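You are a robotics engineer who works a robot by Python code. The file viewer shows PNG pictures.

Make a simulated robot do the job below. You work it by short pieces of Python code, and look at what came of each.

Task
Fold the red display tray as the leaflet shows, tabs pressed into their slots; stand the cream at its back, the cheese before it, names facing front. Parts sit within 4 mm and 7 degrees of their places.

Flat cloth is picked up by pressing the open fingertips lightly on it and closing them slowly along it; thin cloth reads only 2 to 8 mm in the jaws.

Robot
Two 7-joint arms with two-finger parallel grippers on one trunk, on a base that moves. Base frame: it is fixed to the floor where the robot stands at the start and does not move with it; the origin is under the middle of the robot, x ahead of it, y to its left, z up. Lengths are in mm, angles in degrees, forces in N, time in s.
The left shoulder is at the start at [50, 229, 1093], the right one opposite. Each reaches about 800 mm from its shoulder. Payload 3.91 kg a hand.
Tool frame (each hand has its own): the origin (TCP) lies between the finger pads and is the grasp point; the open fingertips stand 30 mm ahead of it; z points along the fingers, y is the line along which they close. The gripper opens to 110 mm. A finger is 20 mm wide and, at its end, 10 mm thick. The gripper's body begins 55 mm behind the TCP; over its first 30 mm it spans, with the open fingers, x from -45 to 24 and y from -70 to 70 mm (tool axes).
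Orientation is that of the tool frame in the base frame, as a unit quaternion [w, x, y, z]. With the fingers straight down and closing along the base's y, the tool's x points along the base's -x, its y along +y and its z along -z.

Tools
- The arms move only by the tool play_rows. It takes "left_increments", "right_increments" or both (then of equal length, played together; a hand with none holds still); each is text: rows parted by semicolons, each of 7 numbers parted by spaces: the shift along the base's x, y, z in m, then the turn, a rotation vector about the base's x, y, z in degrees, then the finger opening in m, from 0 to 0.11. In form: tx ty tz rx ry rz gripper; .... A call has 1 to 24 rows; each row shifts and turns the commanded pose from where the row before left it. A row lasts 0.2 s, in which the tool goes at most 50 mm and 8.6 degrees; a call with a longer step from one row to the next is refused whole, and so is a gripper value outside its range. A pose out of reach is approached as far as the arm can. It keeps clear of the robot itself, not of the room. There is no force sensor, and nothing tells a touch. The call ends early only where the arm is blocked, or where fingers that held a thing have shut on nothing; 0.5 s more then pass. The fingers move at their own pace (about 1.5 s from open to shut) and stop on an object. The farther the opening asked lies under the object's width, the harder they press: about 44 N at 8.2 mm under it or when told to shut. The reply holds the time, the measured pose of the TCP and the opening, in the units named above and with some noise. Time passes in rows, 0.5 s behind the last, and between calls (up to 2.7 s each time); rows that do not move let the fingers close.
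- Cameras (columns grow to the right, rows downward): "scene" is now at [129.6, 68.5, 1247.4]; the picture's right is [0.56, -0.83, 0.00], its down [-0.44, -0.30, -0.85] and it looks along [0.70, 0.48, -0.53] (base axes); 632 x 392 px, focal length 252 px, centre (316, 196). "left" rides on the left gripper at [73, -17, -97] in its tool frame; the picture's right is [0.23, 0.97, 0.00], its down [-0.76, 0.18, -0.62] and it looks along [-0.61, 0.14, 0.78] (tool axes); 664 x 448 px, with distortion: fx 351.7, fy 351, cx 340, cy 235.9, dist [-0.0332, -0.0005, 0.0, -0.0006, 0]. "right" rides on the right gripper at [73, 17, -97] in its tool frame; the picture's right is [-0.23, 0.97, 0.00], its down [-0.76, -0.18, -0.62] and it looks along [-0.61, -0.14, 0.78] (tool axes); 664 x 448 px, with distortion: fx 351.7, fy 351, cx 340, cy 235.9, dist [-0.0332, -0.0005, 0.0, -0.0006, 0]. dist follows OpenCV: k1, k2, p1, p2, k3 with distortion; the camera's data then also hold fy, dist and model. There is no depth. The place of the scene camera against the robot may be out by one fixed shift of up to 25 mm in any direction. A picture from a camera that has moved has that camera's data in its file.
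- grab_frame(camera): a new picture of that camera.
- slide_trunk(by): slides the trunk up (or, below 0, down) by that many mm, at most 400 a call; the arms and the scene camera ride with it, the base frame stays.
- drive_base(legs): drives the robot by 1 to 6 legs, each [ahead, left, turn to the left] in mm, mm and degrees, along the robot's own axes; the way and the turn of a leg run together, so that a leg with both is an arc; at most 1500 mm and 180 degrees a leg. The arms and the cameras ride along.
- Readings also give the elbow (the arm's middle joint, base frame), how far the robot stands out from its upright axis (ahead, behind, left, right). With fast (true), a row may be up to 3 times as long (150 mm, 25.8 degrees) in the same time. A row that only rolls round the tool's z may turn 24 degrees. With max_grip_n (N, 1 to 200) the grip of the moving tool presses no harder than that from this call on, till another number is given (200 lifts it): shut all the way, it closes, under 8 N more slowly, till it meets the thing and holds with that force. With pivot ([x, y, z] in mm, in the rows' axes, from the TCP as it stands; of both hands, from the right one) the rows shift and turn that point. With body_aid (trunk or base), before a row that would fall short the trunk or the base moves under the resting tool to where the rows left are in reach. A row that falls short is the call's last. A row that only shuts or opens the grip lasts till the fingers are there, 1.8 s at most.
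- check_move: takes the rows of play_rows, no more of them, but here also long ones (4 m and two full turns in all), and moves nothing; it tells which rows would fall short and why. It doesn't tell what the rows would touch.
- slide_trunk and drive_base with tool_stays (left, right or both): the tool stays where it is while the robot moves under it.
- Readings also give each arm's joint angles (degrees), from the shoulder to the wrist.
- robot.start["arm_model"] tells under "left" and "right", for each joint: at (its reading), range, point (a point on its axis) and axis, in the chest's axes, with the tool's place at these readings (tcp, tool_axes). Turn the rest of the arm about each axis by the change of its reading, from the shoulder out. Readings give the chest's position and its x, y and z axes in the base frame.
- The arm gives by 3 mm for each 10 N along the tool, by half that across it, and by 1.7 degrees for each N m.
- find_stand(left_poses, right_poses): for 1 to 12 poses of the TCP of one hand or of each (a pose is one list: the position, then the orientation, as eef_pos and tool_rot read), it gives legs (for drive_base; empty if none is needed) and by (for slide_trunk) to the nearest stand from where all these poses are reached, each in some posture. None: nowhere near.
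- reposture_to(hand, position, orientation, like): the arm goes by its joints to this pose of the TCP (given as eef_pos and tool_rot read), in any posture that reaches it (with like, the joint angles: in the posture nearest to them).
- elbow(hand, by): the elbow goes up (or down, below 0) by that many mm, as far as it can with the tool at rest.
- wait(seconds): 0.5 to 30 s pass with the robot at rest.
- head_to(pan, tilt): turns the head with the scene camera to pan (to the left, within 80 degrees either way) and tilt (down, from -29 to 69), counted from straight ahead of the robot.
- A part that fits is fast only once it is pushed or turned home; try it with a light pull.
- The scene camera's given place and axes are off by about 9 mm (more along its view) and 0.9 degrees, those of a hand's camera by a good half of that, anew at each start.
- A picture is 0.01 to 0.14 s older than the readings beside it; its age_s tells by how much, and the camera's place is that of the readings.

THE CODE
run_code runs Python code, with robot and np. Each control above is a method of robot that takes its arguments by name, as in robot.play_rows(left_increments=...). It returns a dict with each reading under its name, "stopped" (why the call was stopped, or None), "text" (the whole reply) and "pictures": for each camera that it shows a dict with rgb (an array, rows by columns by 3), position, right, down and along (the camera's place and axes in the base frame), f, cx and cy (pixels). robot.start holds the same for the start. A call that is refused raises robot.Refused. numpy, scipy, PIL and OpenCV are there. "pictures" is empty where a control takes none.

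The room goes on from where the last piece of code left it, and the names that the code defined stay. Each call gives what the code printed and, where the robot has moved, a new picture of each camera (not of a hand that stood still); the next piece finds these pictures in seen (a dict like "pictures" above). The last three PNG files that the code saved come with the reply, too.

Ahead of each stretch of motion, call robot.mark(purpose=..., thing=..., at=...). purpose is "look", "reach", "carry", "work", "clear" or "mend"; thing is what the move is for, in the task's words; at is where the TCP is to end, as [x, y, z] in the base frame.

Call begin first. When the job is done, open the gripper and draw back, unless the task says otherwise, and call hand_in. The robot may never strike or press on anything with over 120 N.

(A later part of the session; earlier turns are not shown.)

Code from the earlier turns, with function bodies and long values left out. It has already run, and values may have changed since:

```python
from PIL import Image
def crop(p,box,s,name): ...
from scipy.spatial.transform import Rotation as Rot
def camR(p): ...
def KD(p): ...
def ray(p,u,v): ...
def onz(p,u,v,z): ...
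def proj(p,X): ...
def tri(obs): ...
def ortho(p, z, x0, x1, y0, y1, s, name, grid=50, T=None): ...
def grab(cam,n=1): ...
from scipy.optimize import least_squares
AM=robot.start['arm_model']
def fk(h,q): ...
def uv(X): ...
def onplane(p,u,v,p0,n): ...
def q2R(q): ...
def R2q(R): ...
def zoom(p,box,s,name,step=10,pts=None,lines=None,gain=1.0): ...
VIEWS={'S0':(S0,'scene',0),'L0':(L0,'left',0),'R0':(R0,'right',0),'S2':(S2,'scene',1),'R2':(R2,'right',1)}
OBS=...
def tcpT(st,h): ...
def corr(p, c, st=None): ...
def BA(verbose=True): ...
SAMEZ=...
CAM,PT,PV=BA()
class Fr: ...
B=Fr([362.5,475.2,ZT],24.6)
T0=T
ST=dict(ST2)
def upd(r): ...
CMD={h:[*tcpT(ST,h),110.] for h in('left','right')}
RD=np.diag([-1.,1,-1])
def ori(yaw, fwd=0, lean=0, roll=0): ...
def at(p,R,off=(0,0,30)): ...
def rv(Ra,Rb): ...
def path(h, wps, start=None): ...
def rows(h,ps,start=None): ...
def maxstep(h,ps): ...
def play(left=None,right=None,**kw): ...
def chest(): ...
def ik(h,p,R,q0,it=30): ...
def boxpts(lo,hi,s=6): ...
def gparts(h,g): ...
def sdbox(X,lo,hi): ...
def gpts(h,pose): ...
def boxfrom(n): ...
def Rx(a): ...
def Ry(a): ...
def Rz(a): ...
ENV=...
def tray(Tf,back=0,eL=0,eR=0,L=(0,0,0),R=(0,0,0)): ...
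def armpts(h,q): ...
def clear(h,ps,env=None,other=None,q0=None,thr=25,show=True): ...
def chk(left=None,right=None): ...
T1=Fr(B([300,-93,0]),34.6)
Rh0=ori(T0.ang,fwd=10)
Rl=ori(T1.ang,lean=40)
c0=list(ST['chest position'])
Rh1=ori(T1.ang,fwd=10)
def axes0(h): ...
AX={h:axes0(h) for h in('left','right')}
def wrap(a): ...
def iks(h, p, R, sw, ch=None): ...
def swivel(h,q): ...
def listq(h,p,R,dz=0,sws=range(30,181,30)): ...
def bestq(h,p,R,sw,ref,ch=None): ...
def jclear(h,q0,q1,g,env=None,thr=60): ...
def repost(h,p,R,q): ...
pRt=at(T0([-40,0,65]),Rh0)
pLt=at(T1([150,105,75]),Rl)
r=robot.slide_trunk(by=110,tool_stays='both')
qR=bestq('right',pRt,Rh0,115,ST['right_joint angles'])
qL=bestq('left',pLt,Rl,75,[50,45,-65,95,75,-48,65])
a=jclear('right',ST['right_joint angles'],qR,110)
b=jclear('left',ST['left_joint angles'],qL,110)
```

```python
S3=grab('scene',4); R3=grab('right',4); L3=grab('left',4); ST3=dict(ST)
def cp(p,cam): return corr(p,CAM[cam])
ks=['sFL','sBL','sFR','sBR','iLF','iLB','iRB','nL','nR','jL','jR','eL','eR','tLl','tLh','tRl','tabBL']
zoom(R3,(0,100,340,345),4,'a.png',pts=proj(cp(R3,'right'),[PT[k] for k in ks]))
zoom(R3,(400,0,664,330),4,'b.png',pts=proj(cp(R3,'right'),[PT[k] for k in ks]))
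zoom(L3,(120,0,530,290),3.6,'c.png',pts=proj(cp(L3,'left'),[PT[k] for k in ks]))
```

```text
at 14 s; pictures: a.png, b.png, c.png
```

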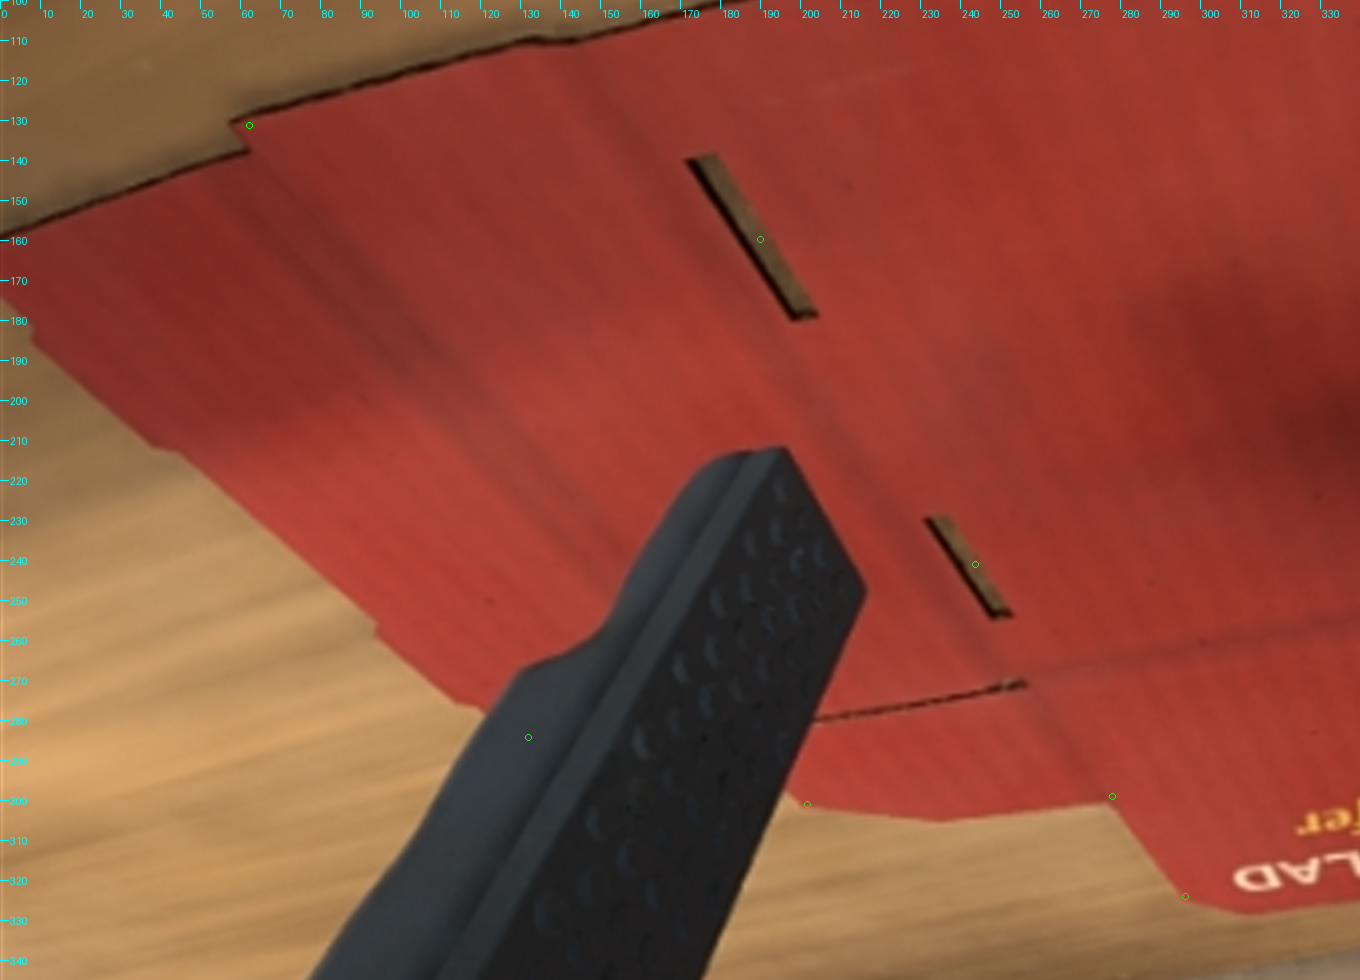

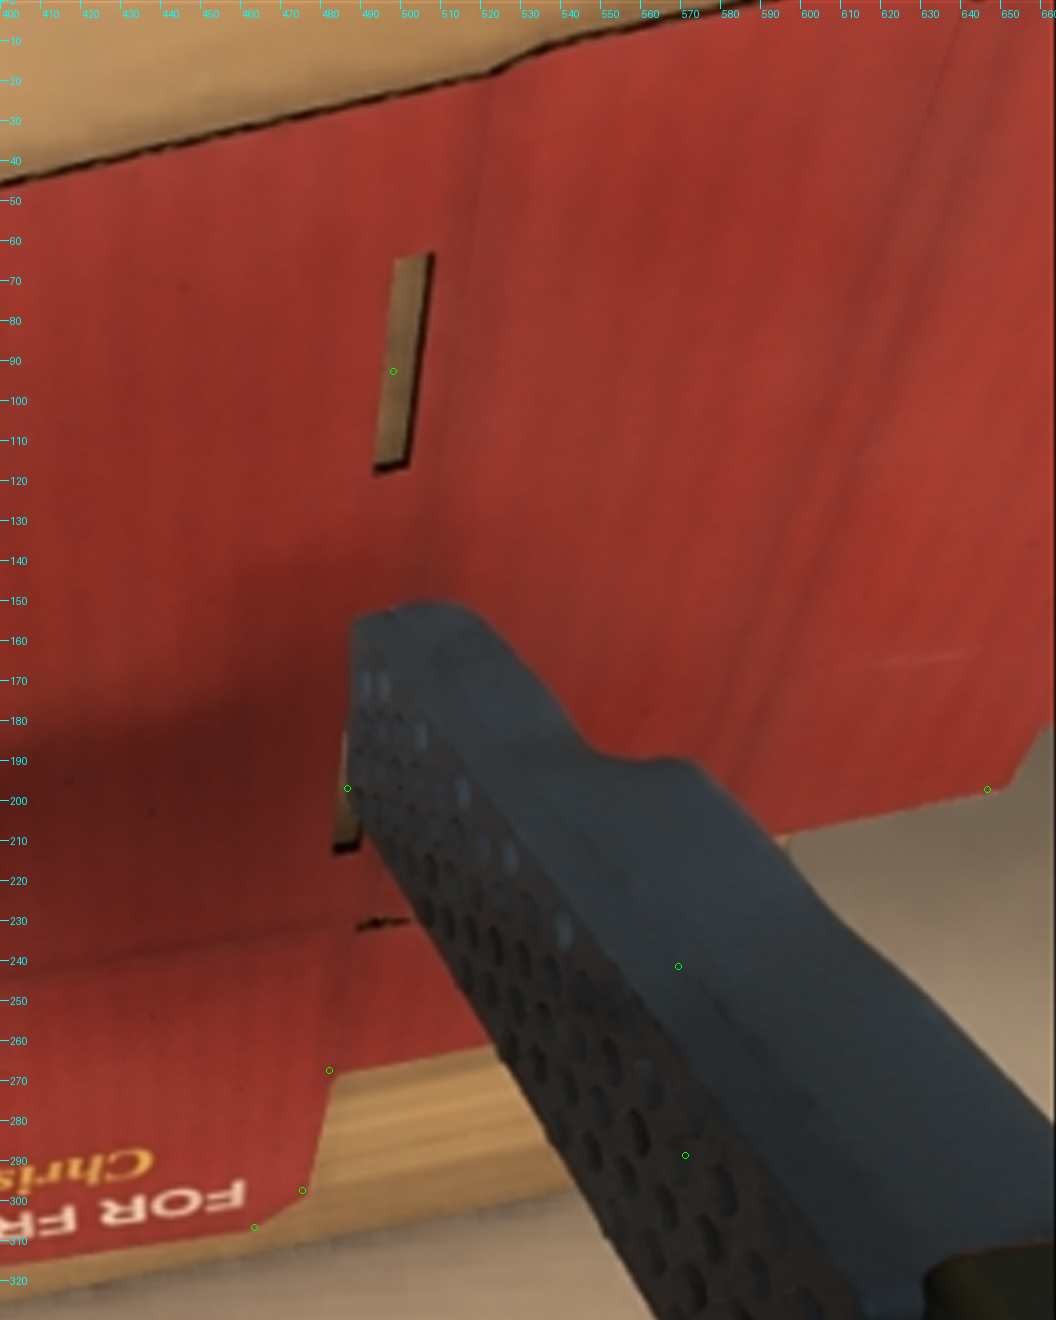

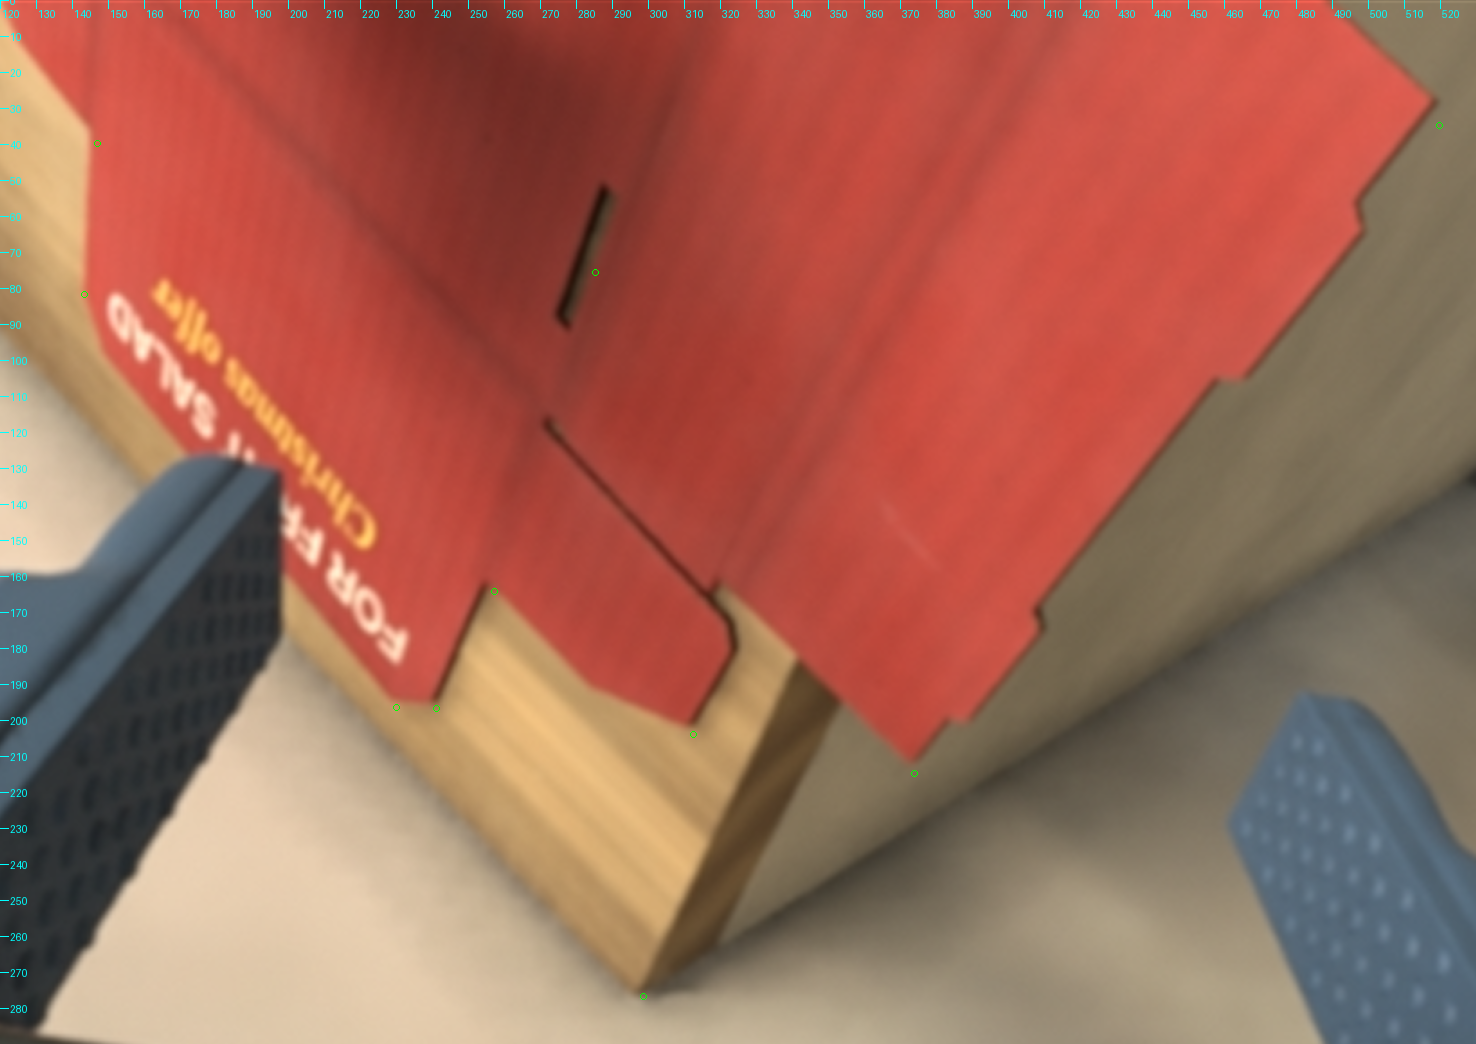

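```python
VIEWS['R3']=(R3,'right',2); VIEWS['L3']=(L3,'left',2)
def add(v,off,s,**k):
    for n,(x,y) in k.items(): OBS.setdefault(n,{})[v]=(off[0]+x/s,off[1]+y/s)
add('R3',(0,100),4,sFR=(755,243),sBR=(970,569),nR=(230,123),jR=(1108,803),eR=(801,807),tRl=(1183,901),tRh=(1246,915))
add('R3',(400,0),4,sFL=(403,371),iLB=(1006,789),jL=(335,1075),tLl=(309,1197),tLh=(257,1231))
add('L3',(120,0),3.6,sBL=(585,260),iLF=(1436,100),iLB=(912,761),jL=(484,583),eL=(690,726),tLl=(433,703),tLh=(394,701),jR=(90,133),tRl=(85,296),tRh=(106,357),tabBL=(637,991))
SAMEZ[0]=['sFL','sBL','sFR','sBR','iLF','iLB','iRB','nL','nR','jL','jR','eL','eR','tLl','tLh','tRl','tRh']
CAM,PT,PV=BA()
```

```text
rms 0.7029629659964425 g [-0.25  1.35 -0.49]
scene [-0.67  1.35 -8.55 -0.   -0.21  0.86  2.86  9.05  0.79] +- [1.94 4.32 3.48 0.1  0.1  0.1  1.87 1.79 5.35]
left [-2.36  1.32  4.56 -0.17  0.48 -0.1 ] +- [0.59 0.7  1.19 0.13 0.12 0.12]
right [ 0.89 -5.92  7.99  0.28  0.   -0.49] +- [0.41 0.6  1.14 0.11 0.09 0.07]
[[ 0.02 -0.01 -0.19 -0.    0.01 -0.05]
 [ 0.02 -0.25 -0.11  0.03 -0.03  0.03]
 [-0.38 -0.28  0.26  0.07 -0.05 -0.02]
 [-0.01  0.02  0.2   0.01 -0.01  0.04]
 [ 0.19  0.5  -0.04 -0.05  0.03  0.02]
 [ 0.2  -0.07 -0.31 -0.03  0.01  0.01]
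 [-0.09  0.21 -0.04 -0.02 -0.01 -0.03]]
sFL [731.68 571.87 843.76] [0.88 0.51 1.14]
sBL [798.44 593.59 843.85] [1.06 0.59 1.19]
sFR [783.21 416.34 843.74] [1.   0.64 1.19]
sBR [849.79 438.39 843.73] [1.21 0.67 1.2 ]
iLF [672.81 665.68 843.79] [0.85 0.52 1.18]
iLB [789.2  703.71 843.8 ] [0.98 0.63 1.16]
iRB [908.25 344.32 843.75] [1.74 1.16 1.21]
nL [682.83 613.97 843.77] [1.04 0.66 1.2 ]
nR [768.69 354.18 843.73] [0.99 0.85 1.2 ]
jL [871.65 621.88 843.67] [1.17 0.61 1.17]
jR [924.8  459.43 843.67] [1.4  0.73 1.19]
eL [835.93 675.36 843.75] [1.19 0.63 1.2 ]
eR [929.21 395.04 843.86] [1.53 0.86 1.2 ]
tLl [914.28 633.43 843.96] [1.31 0.66 1.18]
tLh [928.49 626.37 844.38] [1.41 0.69 1.21]
tRl [968.28 475.67 843.5 ] [1.57 0.77 1.2 ]
tRh [975.43 490.83 843.4 ] [1.62 0.77 1.2 ]
speck [689.78 393.3  840.32] [1.27 0.86 1.56]
tabBL [903.05 721.07 840.37] [2.04 0.79 1.58]
tabFL [361.46 473.57 840.17] [1.13 0.92 1.61]
cr_tfl [486.93 304.35 907.63] [0.85 0.49 1.04]
cr_bfl [487.29 303.42 851.39] [0.9  0.54 1.11]
cr_bfr [504.92 267.66 851.5 ] [1.06 0.6  1.16]
cr_tfr [504.41 266.96 907.61] [0.9  0.59 1.08]
cr_tbl [581.2  348.8  907.82] [0.88 0.56 1.06]
cr_tbr [599.28 311.13 907.69] [0.95 0.7  1.09]
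ch_tfr [462.94 369.85 885.09] [0.83 0.49 1.07]
ch_tfl [452.08 413.01 885.26] [0.9  0.57 1.08]
ch_bfr [463.49 370.26 851.46] [0.98 0.65 1.16]
ch_tbl [558.88 438.25 885.34] [0.88 0.57 1.12]
ch_tbr [569.27 395.43 885.29] [0.9  0.63 1.12]
bd_bl [576.43 481.48 851.06] [0.94 0.59 1.17]
at 14 s; pictures: none, as the robot has not moved
```

```python
ZT=841.0
c=np.mean([PT[k] for k in('sFL','sBL','sFR','sBR')],0)
T0=Fr([c[0],c[1],ZT],18.25); B=Fr([361.5,473.6,ZT],24.56)
for k in SAMEZ[0]: print(k,T0.inv(PT[k]),end='; ')
def mkenv():
    E={'bench':(B.o,B.R,(0,-1500,-42),(596,0,0)),'cab':(B.o,B.R,(200,-1500,-838),(596,-5,-42)),'wall':(B.o,B.R,(598,-2000,-838),(800,2000,1500)),
    'shelf':(B.o,B.R,(400,-1500,520),(600,20,700)),'bracket':(B.o,B.R,(480,-50,380),(600,0,600)),
    'board':(B.o,B.R,(40,-272,0),(198,-82,11)),'leaf':(B([60,-305,5]),B.R@Ry(-60),(0,-450,-6),(302,0,2)),'leaffoot':(B.o,B.R,(60,-750,0),(254,-306,3)),'leafback':(B.o,B.R,(170,-660,0),(250,-390,200))}
    for n in('cr','ch'):
        c,a,l,w,hh=boxfrom(n); E[n]=(c,Rz(a),(-l/2,-w/2,-hh),(l/2,w/2,0))
    return E
ENV=mkenv()
T1=Fr(B([300,-90,0]),34.56)
Rh0=ori(T0.ang,fwd=10); Rh1=ori(T1.ang,fwd=10); EDGE=(10,0,30)
tgt=at(T0([-48,0,2.8-3]),Rh0,EDGE)
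robot.mark(purpose='reach',thing='red display tray',at=[float(x) for x in tgt])
pr=path('right',[(at(T0([-48,0,10]),Rh0,EDGE),Rh0,110,4),(tgt,Rh0,110,5)])
r=play(right=pr); print(r['text'])
```

```text
sFL [-35.2   81.97   2.76]; sBL [35.01 81.69  2.85]; sFR [-34.97 -81.88   2.74]; sBR [ 35.17 -81.78   2.73]; iLF [-61.73 189.49   2.79]; iLB [ 60.72 189.16   2.8 ]; iRB [  61.23 -189.43    2.75]; nL [-68.41 137.25   2.77]; nR [ -68.22 -136.36    2.73]; jL [113.39  85.63   2.67]; jR [112.99 -85.29   2.67]; eL [ 96.21 147.61   2.75]; eR [  97.02 -147.83    2.86]; tLl [157.49  83.25   2.96]; tLh [168.78  72.1    3.38]; tRl [159.37 -83.49   2.5 ]; tRh [170.91 -71.33   2.4 ]; left tcp [726.1 703.5 934.9] err [-0.78  0.5  -1.08] [ 0.11 -0.06 -0.16] gap 110.1 q [49.8, 52.9, -57.4, 97.3, 82.0, -54.1, 66.2] elbow(bench) [245.64 430.45 242.6 ]
right tcp [749.6 491.  874.5] err [ 0.   -0.47  2.42] [ 0.05 -0.1  -0.12] gap 110.0 q [89.0, 6.7, -117.4, 67.7, -87.7, 57.0, -134.7] elbow(bench) [  93.47 -279.76  349.1 ]
t 16.1 chest [200.6, 498.8, 1202.3] [("right joints allow a turn about the tool's z of", [310.0, -30.0])]
t: 16.1
left_eef_pos: [726.1, 703.5, 934.9]
left_tool_rot: [0.102, -0.278, 0.898, -0.326]
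left_finger_gap: 110.1
left_joint angles: [49.8, 52.9, -57.4, 97.3, 82.0, -54.1, 66.2]
left_elbow: [406.0, 967.2, 1083.6]
right_eef_pos: [749.6, 491.0, 874.5]
right_tool_rot: [0.087, -0.157, 0.984, 0.014]
right_finger_gap: 110.0
right_joint angles: [89.0, 6.7, -117.4, 67.7, -87.7, 57.0, -134.7]
right_elbow: [562.8, 258.0, 1190.1]
right joints allow a turn about the tool's z of: [310.0, -30.0]
trunk travel left (down, up): [-423.0, 80.0]
robot x, y, heading: [202.2, 500.0, 0.5]
stands out: [585.0, 295.0, 538.0, 320.0]
chest position: [200.6, 498.8, 1202.3]
chest axes: [[0.9999, 0.0116, 0.0004], [-0.0116, 0.9999, 0.0], [-0.0004, 0.0, 1.0]]
head pan, tilt: [-5.0, 38.0]
at 16 s; pictures: scene, right
```

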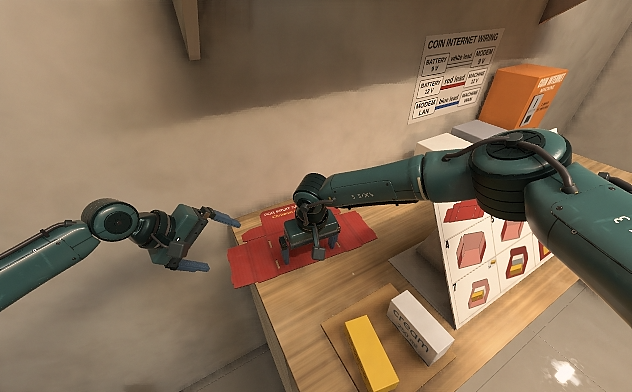

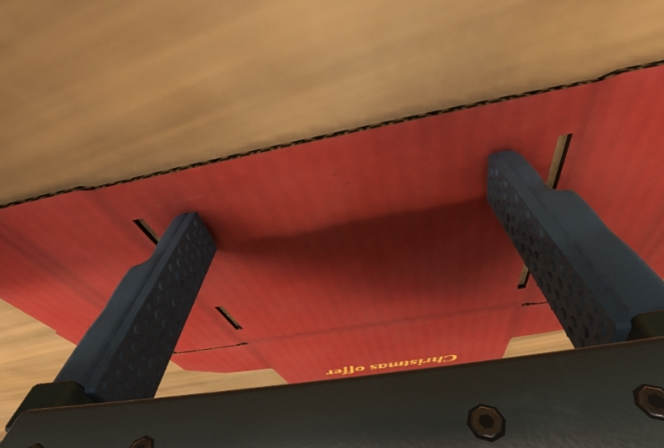

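```python
R4=grab('right',2); ST4=dict(ST)
tgt=at(T1([-48,0,2.8-3]),Rh1,EDGE)
robot.mark(purpose='carry',thing='red display tray',at=[float(x) for x in tgt])
pdrag=path('right',[(tgt,Rh1,110,14)])
r=play(right=pdrag[:3])
R5=grab('right',2)
Image.fromarray(np.vstack([R4['rgb'],R5['rgb']]).astype(np.uint8)).save('a.png')
```

```text
left tcp [726.1 703.4 934.7] err [-0.78  0.4  -1.28] [ 0.11 -0.06 -0.16] gap 110.1 q [49.8, 52.9, -57.4, 97.3, 82.0, -54.1, 66.2] elbow(bench) [243.71 429.35 240.5 ]
right tcp [732.5 491.1 873. ] err [ 1.77 -0.43  0.92] [ 0.23 -0.24  0.03] gap 110.0 q [90.1, 8.4, -118.1, 73.5, -89.6, 55.7, -133.9] elbow(bench) [  89.86 -291.52  353.5 ]
t 17.1 chest [200.7, 498.7, 1202.2] [("right joints allow a turn about the tool's z of", [310.0, -30.0])]
at 17 s; pictures: scene, right, a.png
```

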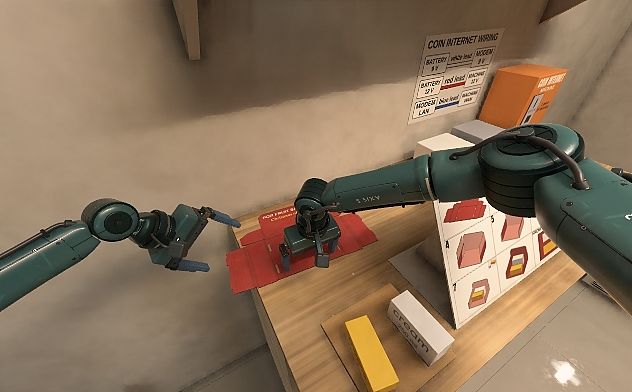

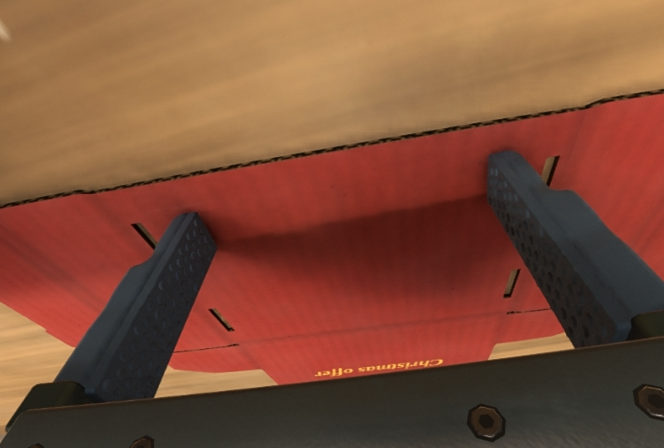

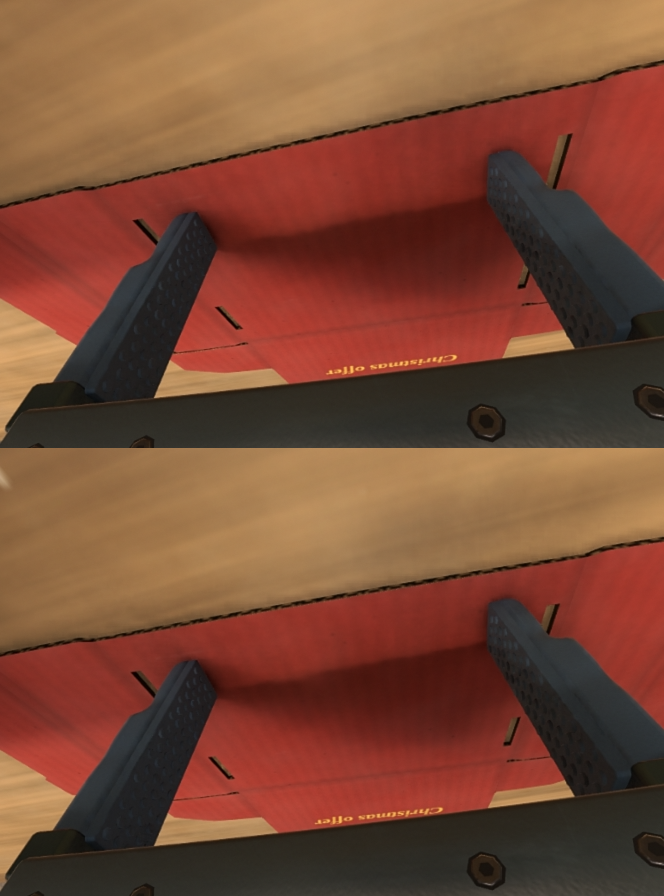

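```python
from scipy.ndimage import map_coordinates
def outlines():
    d={'base':[[(-66.5,-88),(-66.5,88)]]}
    for sa in(1,-1):
        for sb in(1,-1): d['base'].append([(sa*21,sb*79.6),(sa*49.2,sb*79.6),(sa*49.2,sb*84.1),(sa*21,sb*84.1),(sa*21,sb*79.6)])
    d['back']=[[(46,85.4),(91.5,83.3),(103,71.7),(103,-71.7),(91.5,-83.3),(46,-85.4)]]
    for n,s in(('L',1),('R',-1)):
        d['ear'+n]=[[(46,0),(44,s*38),(30,s*62),(7,s*62),(3,s*57),(3,s*2)]]
        d['side'+n]=[[(-68.3,s*3),(-68.3,s*48)],[(68.3,s*3),(68.3,s*48)]]
        d['spine'+n]=[[(-64.5,0),(-64.5,s*7)],[(64.5,0),(64.5,s*7)]]
        d['inner'+n]=[[(-64,0),(-61.3,s*44.4),(-48,s*44.4),(-46,s*47.6),(-24,s*47.6),(-22,s*44.4),(22,s*44.4),(24,s*47.6),(46,s*47.6),(48,s*44.4),(61.3,s*44.4),(64,0)]]
    return d
OUT=outlines()
def wire(tr,names=None,hinges=True):
    L=[]
    for n,(o,R,lo,hi) in tr.items():
        if names and n not in names: continue
        for pl in OUT[n]: L.append(np.array([o+R@[x,y,1.3] for x,y in pl]))
        if hinges and n[:4] in('side','spin','inne'): L.append(np.array([o+R@[x,0,0] for x in(-65,65)]))
        if hinges and n=='back': L.append(np.array([o+R@p for p in([46,85,1.3],[0,85,1.3],[0,-85,1.3],[46,-85,1.3])]))
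    return L
def dens(l,s=4):
    return np.vstack([np.linspace(a,b,max(2,int(np.linalg.norm(b-a)/s))) for a,b in zip(l,l[1:])])
def show(p,tr,name,box=None,s=2,extra=None,gain=1.0):
    H,W=p['rgb'].shape[:2]; ls=[]
    for l in (wire(tr) if tr else [])+(extra or []):
        X=dens(l); Xc=(X-p['position'])@camR(p); ok=(Xc[:,2]>10)&(np.hypot(Xc[:,0],Xc[:,1])<1.6*Xc[:,2])
        if ok.sum()>1: ls.append(proj(p,X[ok]))
    zoom(p,box or (0,0,W,H),s,name,step=20,lines=ls,gain=gain)
def redness(p):
    a=np.asarray(p['rgb'],float); return np.clip(a[...,0]-1.45*a[...,1],0,None)
def edge_obs(p,tr,names,rad,minc=12):
    rd=redness(p); H,W=rd.shape; obs=[]
    for n in names:
        o,R,_,_=tr[n]
        for pl in OUT[n]:
            for a,b in zip(pl,pl[1:]):
                a=np.array([*a,1.3]);b=np.array([*b,1.3]); ln=np.linalg.norm(b-a); m=max(1,int(ln/4))
                for k in (np.arange(m)+.5)/m:
                    x=a+(b-a)*k; X=o+R@x; Xc=(X-p['position'])@camR(p)
                    if Xc[2]<10 or np.hypot(*Xc[:2])>1.5*Xc[2]: continue
                    u,u2=proj(p,[X,o+R@(x+(b-a)/ln)]); t=(u2-u)/np.linalg.norm(u2-u); nn=np.array([-t[1],t[0]])
                    if not(rad<u[0]<W-rad and rad<u[1]<H-rad): continue
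                    ss=np.arange(-rad,rad+.01,.25); pts=u+ss[:,None]*nn; v=map_coordinates(rd,[pts[:,1],pts[:,0]],order=1)
                    g=np.abs(v[8:]-v[:-8]); i=g.argmax()
                    if g[i]>minc and min(v[max(i-3,0)],v[min(i+11,len(v)-1)])<0.35*max(v[max(i-3,0)],v[min(i+11,len(v)-1)]):
                        w=np.clip(g-0.7*g[i],0,None)*(np.abs(np.arange(len(g))-i)<6); obs.append((n,x,u+nn*(w@ss[4:-4]/w.sum()),nn))
    return obs
def fit(pics,fn,x0,names,rads=(14,7,4,3),prior=None):
    x=np.array(x0,float)
    for rad in rads:
        O=[(p,edge_obs(p,fn(x),names,rad if p['f']>300 else max(2.5,rad/3))) for p in pics]; O=[a for a in O if a[1]]
        def res(x):
            tr=fn(x); out=[((proj(p,[tr[n][0]+tr[n][1]@l for n,l,_,_ in ob])-np.array([o[2] for o in ob]))*np.array([o[3] for o in ob])).sum(1) for p,ob in O]
            out.append((x-np.array(x0))/(np.array(prior) if prior is not None else 30.)); return np.concatenate(out)
        s=least_squares(res,x,loss='cauchy',f_scale=max(.7,rad/5)); x=s.x
    print('fit',x,'n',[len(a[1]) for a in O],'med',np.median(np.abs(s.fun)).round(2)); return x
ALL=list(OUT)
def TF(x): return Fr(B([x[0],x[1],x[3] if len(x)>3 else 0]),x[2])
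u0=B.inv(T0.o)
for p,g in((R3,[u0[0],u0[1],18.25,0]),(R4,[u0[0],u0[1],18.25,0]),(R5,[u0[0]-13,u0[1]+7,18.25,0])):
    x=fit([cp(p,'right')],lambda x:tray(TF(x)),g,ALL)
show(cp(R5,'right'),tray(TF(x)),'a.png')
L5=grab('left',2); x2=fit([cp(L5,'left')],lambda x:tray(TF(x)),x,ALL); show(cp(L5,'left'),tray(TF(x2)),'b.png'); print(u0)
```

```text
fit [ 403.2  -149.65   18.28   -0.06] n [245] med 0.27
fit [ 403.95 -149.82   18.34    0.62] n [151] med 0.31
fit [ 393.62 -144.13   19.38   -0.51] n [155] med 0.28
fit [ 393.62 -144.89   19.2    -0.93] n [151] med 0.23
[ 403.51 -149.83    0.  ]
at 17 s; pictures: a.png, b.png
```

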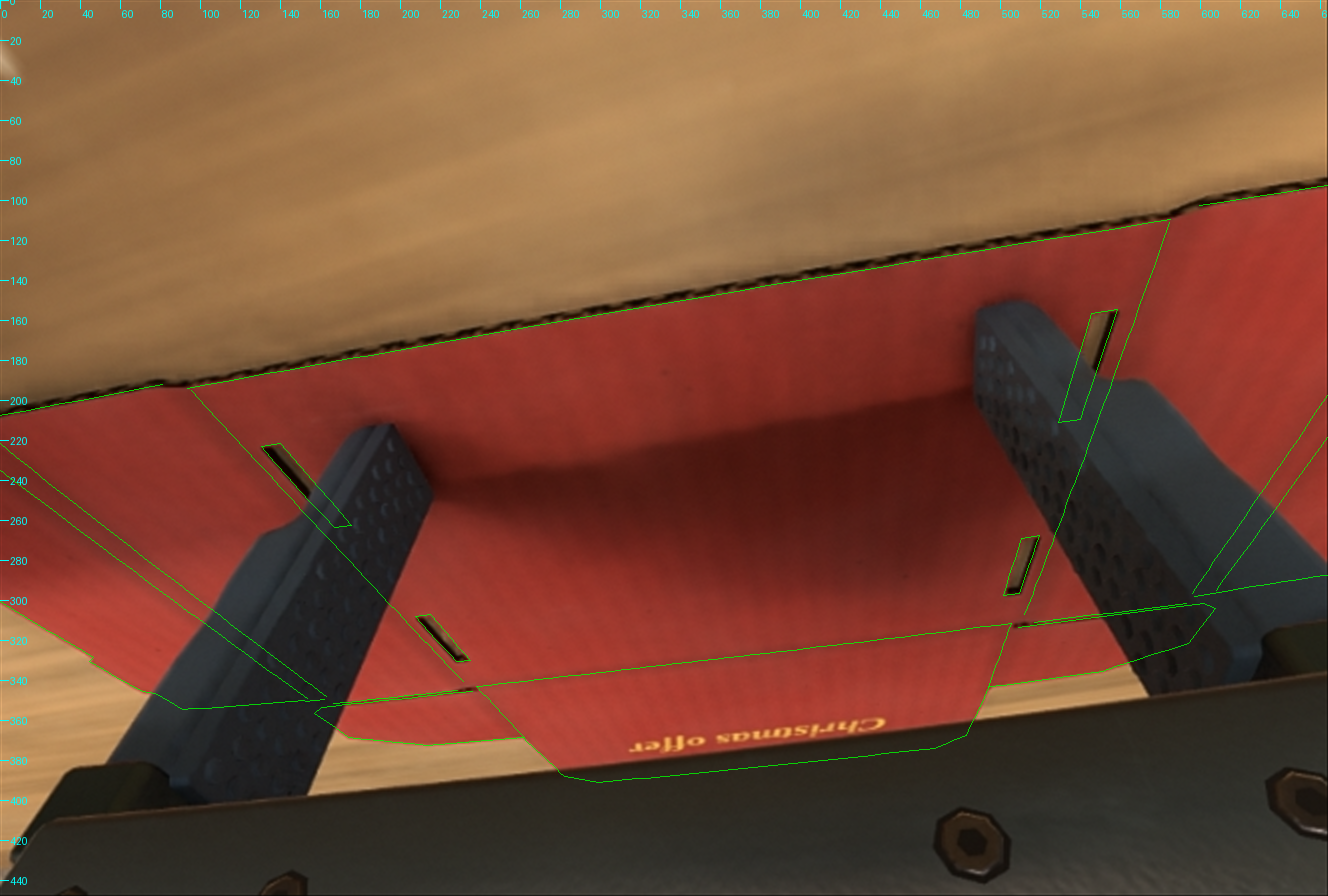

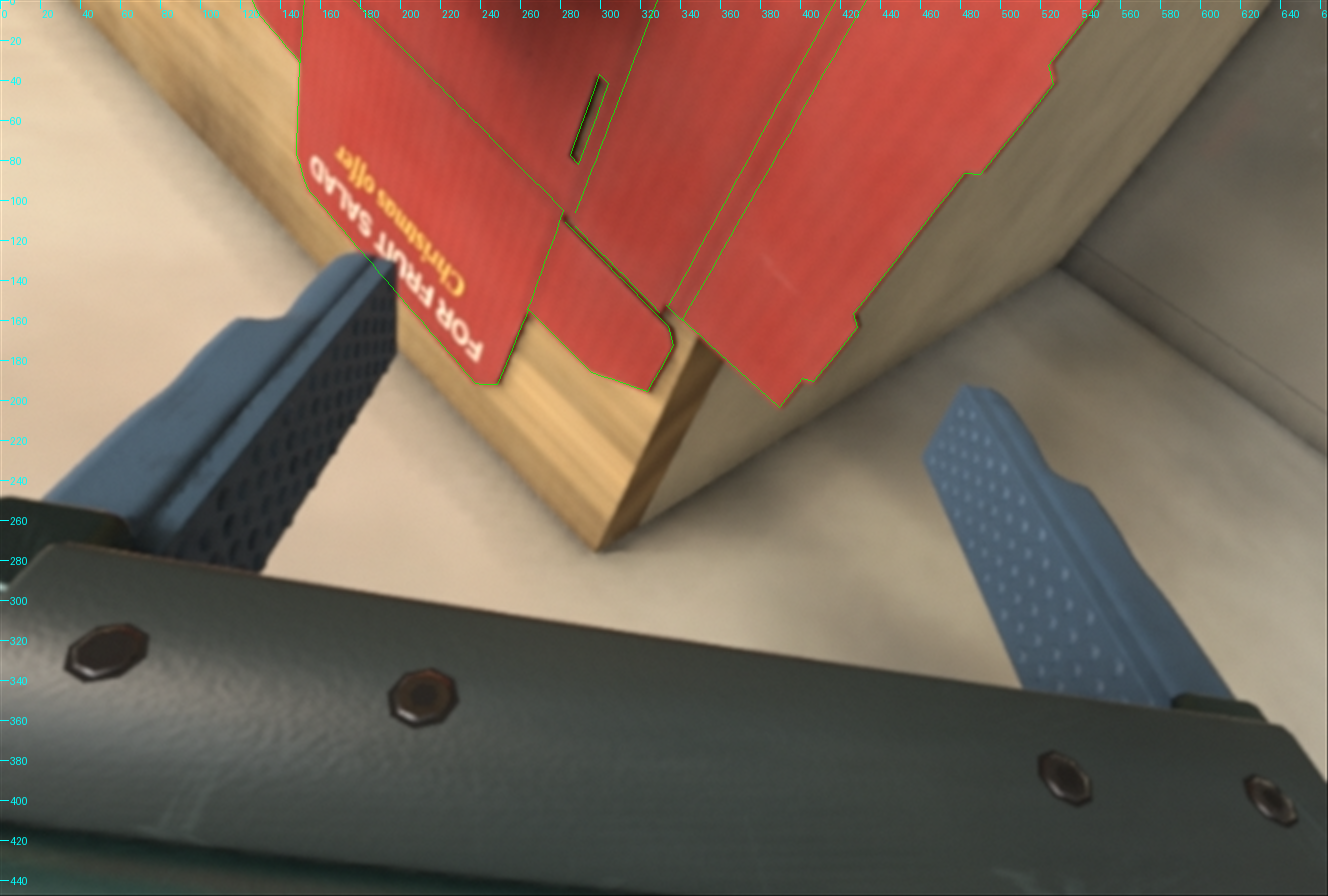

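```python
def rel_target(Tc,Tg,pose):
    Rr=Tg.R@Tc.R.T; p=Rr@(pose[0]-Tc.o)+Tg.o; p[2]=pose[0][2]; return p,Rr@pose[1]
Tc=TF(x[:3])
Rnow=CMD['right'][1]; Rp=Rnow@Rx(0.35); pp=CMD['right'][0]+[0,0,-2.5]
print('finger heights',[(Rp@[10,s*58,30])[2] for s in(1,-1)])
pg,Rg=rel_target(Tc,T1,[pp,Rp])
pd=path('right',[(pg,Rg,110,12)],start=[pp,Rp,110])
r=play(right=[[pp,Rp,110]]+pd[:4])
def predict(Tc,a,b):
    Rr=b[1]@a[1].T; o=Rr@(Tc.o-a[0])+b[0]; return [*B.inv(o)[:2],Tc.ang+rv(a[1],b[1])[2],0]
g=predict(Tc,[pp,Rp],CMD['right']); print('expect',np.array(g))
R5=grab('right',2); x=fit([cp(R5,'right')],lambda x:tray(TF(x)),g,ALL,rads=(25,14,7,3)); show(cp(R5,'right'),tray(TF(x)),'a.png')
```

```text
finger heights [np.float64(-31.62908016496764), np.float64(-30.931246110763805)]
left tcp [726.1 703.3 934.8] err [-0.78  0.3  -1.18] [ 0.11 -0.06 -0.16] gap 110.1 q [49.8, 52.9, -57.4, 97.3, 82.0, -54.1, 66.2] elbow(bench) [243.71 429.35 240.5 ]
right tcp [703.1 489.9 874.2] err [ 2.63 -1.06  4.62] [ 0.51 -0.18 -0.26] gap 109.9 q [91.5, 10.9, -119.1, 82.0, -92.7, 54.5, -132.0] elbow(bench) [  79.57 -300.57  361.9 ]
t 18.6 chest [200.6, 498.7, 1202.3] [("right joints allow a turn about the tool's z of", [300.0, -40.0])]
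expect [ 366.28 -127.6    24.44    0.  ]
fit [ 371.87 -134.54   22.23    0.65] n [146] med 0.3
at 19 s; pictures: scene, right, a.png
```

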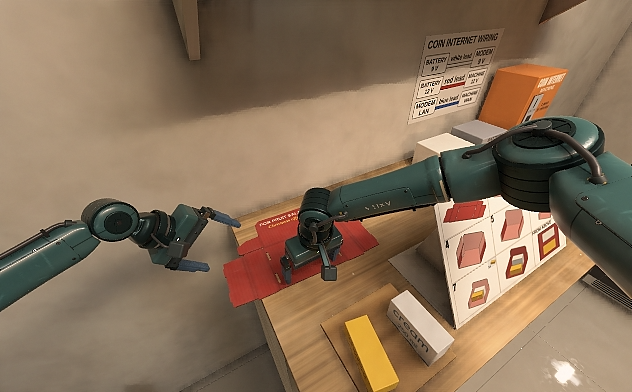

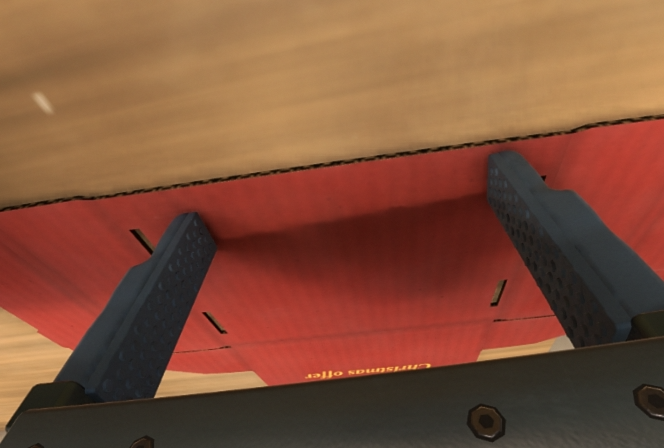

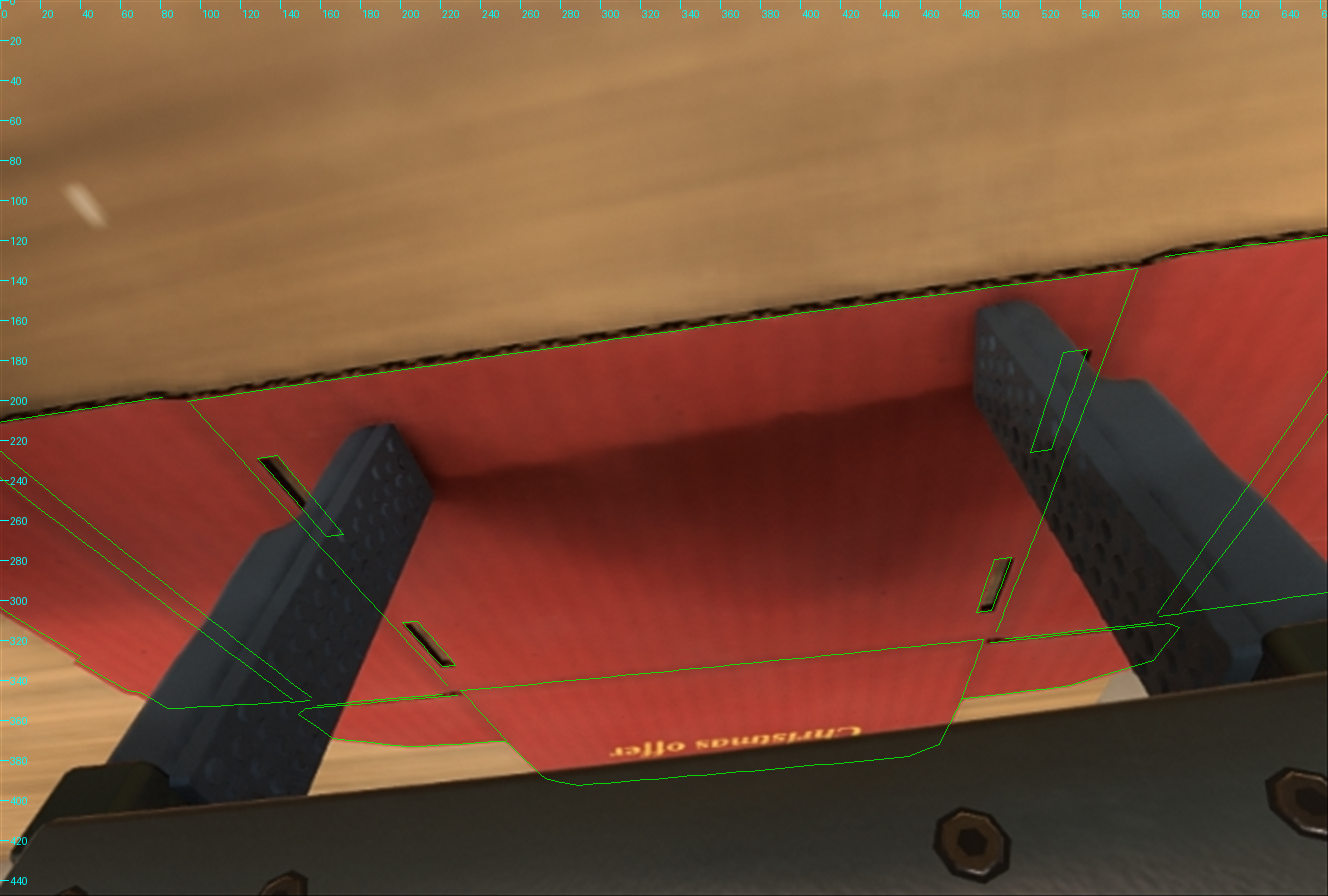

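```python
Tc=TF(x[:3]); AXP=(0,0,14)
tgt=at(Tc([78,174,1.5]),Rl,AXP)
pl=path('left',[(at(Tc([88,178,45]),Rl,AXP),Rl,0,7),(tgt,Rl,0,5)])
for p in pl: p[2]=0
clear('left',pl,env={**ENV,**tray(Tc)}); chk(pl)
robot.mark(purpose='reach',thing='red display tray',at=[float(v) for v in tgt])
r=play(left=pl)
L5=grab('left',2); x2=fit([cp(L5,'left')],lambda x:tray(TF(x)),x,ALL); show(cp(L5,'left'),tray(TF(x2)),'b.png')
```

```text
left steps [10.8  0. ] ikerr 0.2 q end [ 45.9   44.3  -59.25  80.88  83.17 -47.84  54.07] 
  near: {('finger', 'innerL'): (1.3, 11), ('finger', 'earL'): (7.6, 10), ('finger', 'spineL'): (12.5, 11), ('finger', 'bench'): (16.7, 11), ('finger', 'sideL'): (17.2, 11)}
every row is in reach
left tcp [756.8 703.2 852.9] err [-0.12 -0.59 -0.32] [-0.04 -0.06 -0.03] gap 0.0 q [45.2, 44.2, -58.3, 81.2, 82.4, -48.1, 54.3] elbow(bench) [246.32 392.97 203.  ]
right tcp [702.8 490.  874. ] err [ 2.33 -0.96  4.42] [ 0.39 -0.2  -0.16] gap 109.9 q [91.5, 10.9, -119.1, 82.0, -92.7, 54.5, -132.1] elbow(bench) [  79.57 -300.57  361.9 ]
t 21.4 chest [200.5, 498.7, 1202.2] [("left joints allow a turn about the tool's z of", [220.0, -120.0])]
fit [ 370.52 -133.39   22.14   -2.31] n [110] med 0.3
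at 21 s; pictures: scene, left, b.png
```

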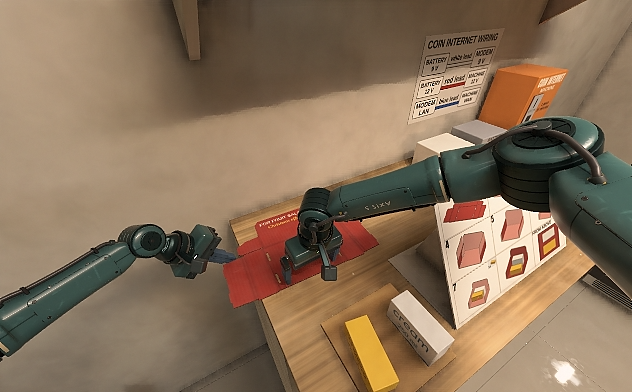

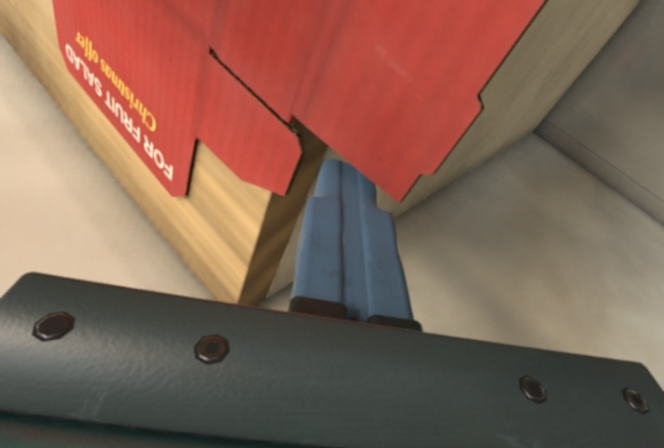

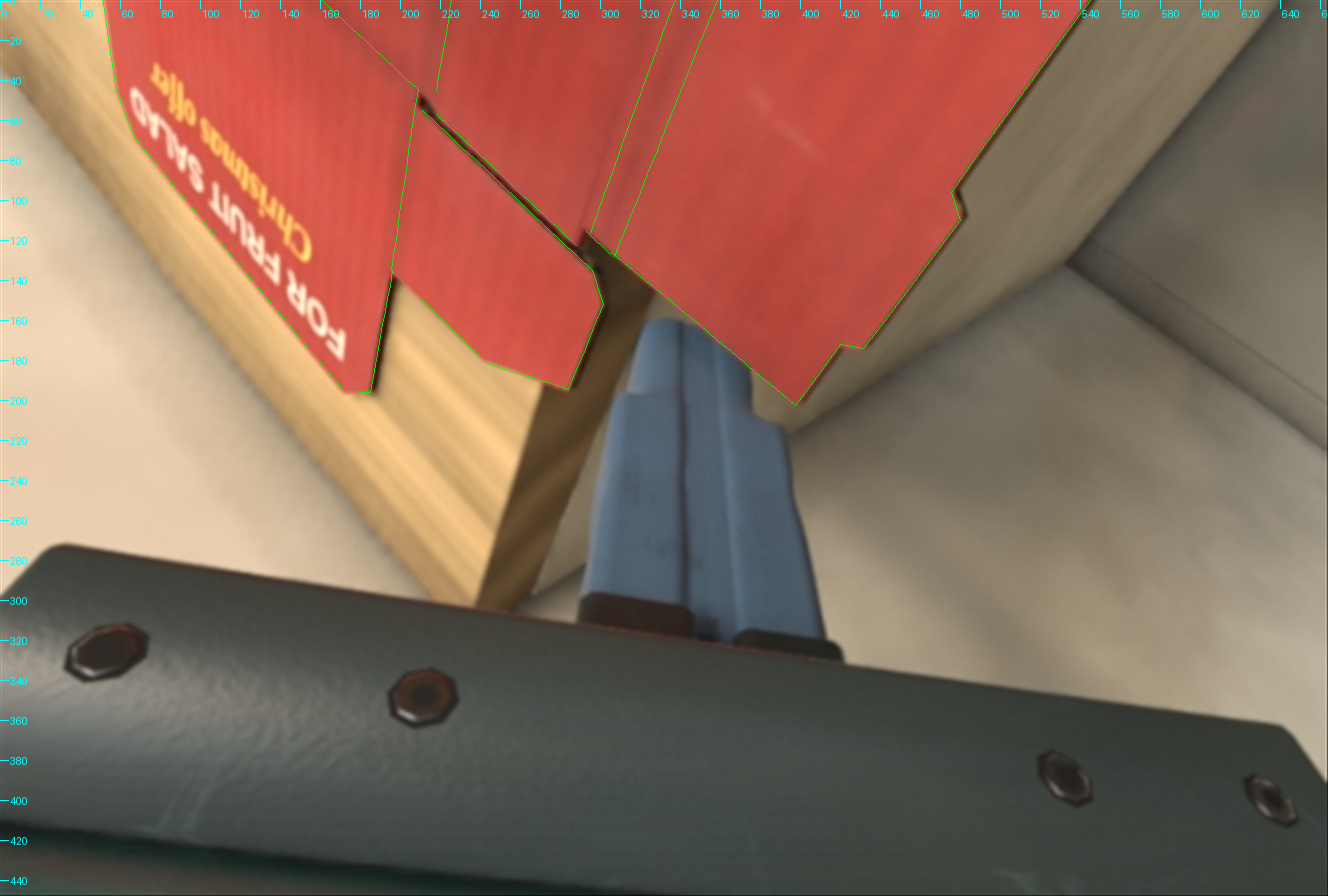

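```python
pg,Rg=rel_target(Tc,T1,CMD['right']); pg=pg+[0,0,1.5]+T1.R@[0,3,0]
s0=[CMD['right'][0]+[0,0,1.5],CMD['right'][1],110]
pr=[s0]+path('right',[(pg,Rg,110,10)],start=s0)
l0=[at(Tc([75,174,1.5]),Rl,AXP),Rl,0]
pl=[l0]+path('left',[(at(T1([72,173,1.5]),Rl,AXP),Rl,0,10)],start=l0)
clear('left',pl,other=pr); clear('right',pr,other=pl,thr=45)
robot.mark(purpose='carry',thing='red display tray',at=[float(v) for v in pg])
r=play(left=pl,right=pr)
def look(n=2): return {c:cp(grab(c,n),c) for c in('left','right','scene')}
V=look()
x=fit([V['right']],lambda x:tray(TF(x)),[301,-91,34.5,0],ALL,rads=(25,14,7,3)); x2=fit([V['left']],lambda x:tray(TF(x)),x,ALL)
edge=[B([[100,0,0],[596,0,0],[596,-400,0]])]
show(V['right'],tray(TF(x)),'a.png',extra=edge); show(V['left'],tray(TF(x)),'b.png',extra=edge)
```

```text
left steps [15.7  0. ] ikerr 0.3 q end [ 31.9   62.61 -59.36 110.72  71.19 -38.7   71.72] 
  near: {('finger', 'bench'): (16.9, 0)}
right steps [10.1  1.2] ikerr 0.1 q end [  94.29   13.46 -122.11  100.49 -101.06   52.58 -126.77] 
  near: {('finger', 'bench'): (-1.6, 0), ('finger', 'cab'): (40.4, 0), ('arm', 'leaf'): (40.4, 0)}
left tcp [627.5 708.2 853.7] err [-0.31  1.04  0.48] [0.05 0.01 0.08] gap 0.0 q [31.9, 62.8, -59.5, 110.9, 71.1, -38.5, 71.8] elbow(bench) [195.97 487.78 231.1 ]
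right tcp [619.4 491.7 872.2] err [ 0.07 -0.92  1.12] [ 0.3   0.13 -0.24] gap 109.9 q [94.6, 13.7, -122.4, 100.9, -100.9, 51.9, -126.5] elbow(bench) [  71.63 -312.88  377.1 ]
t 24.1 chest [200.9, 498.6, 1202.4] [("left joints allow a turn about the tool's z of", [250.0, -140.0]), ("right joints allow a turn about the tool's z of", [340.0, -40.0])]
fit [317.87 -93.7   40.64   0.43] n [138] med 0.39
fit [318.87 -91.64  40.65  -0.79] n [166] med 0.4
at 24 s; pictures: scene, right, left, a.png, b.png
```

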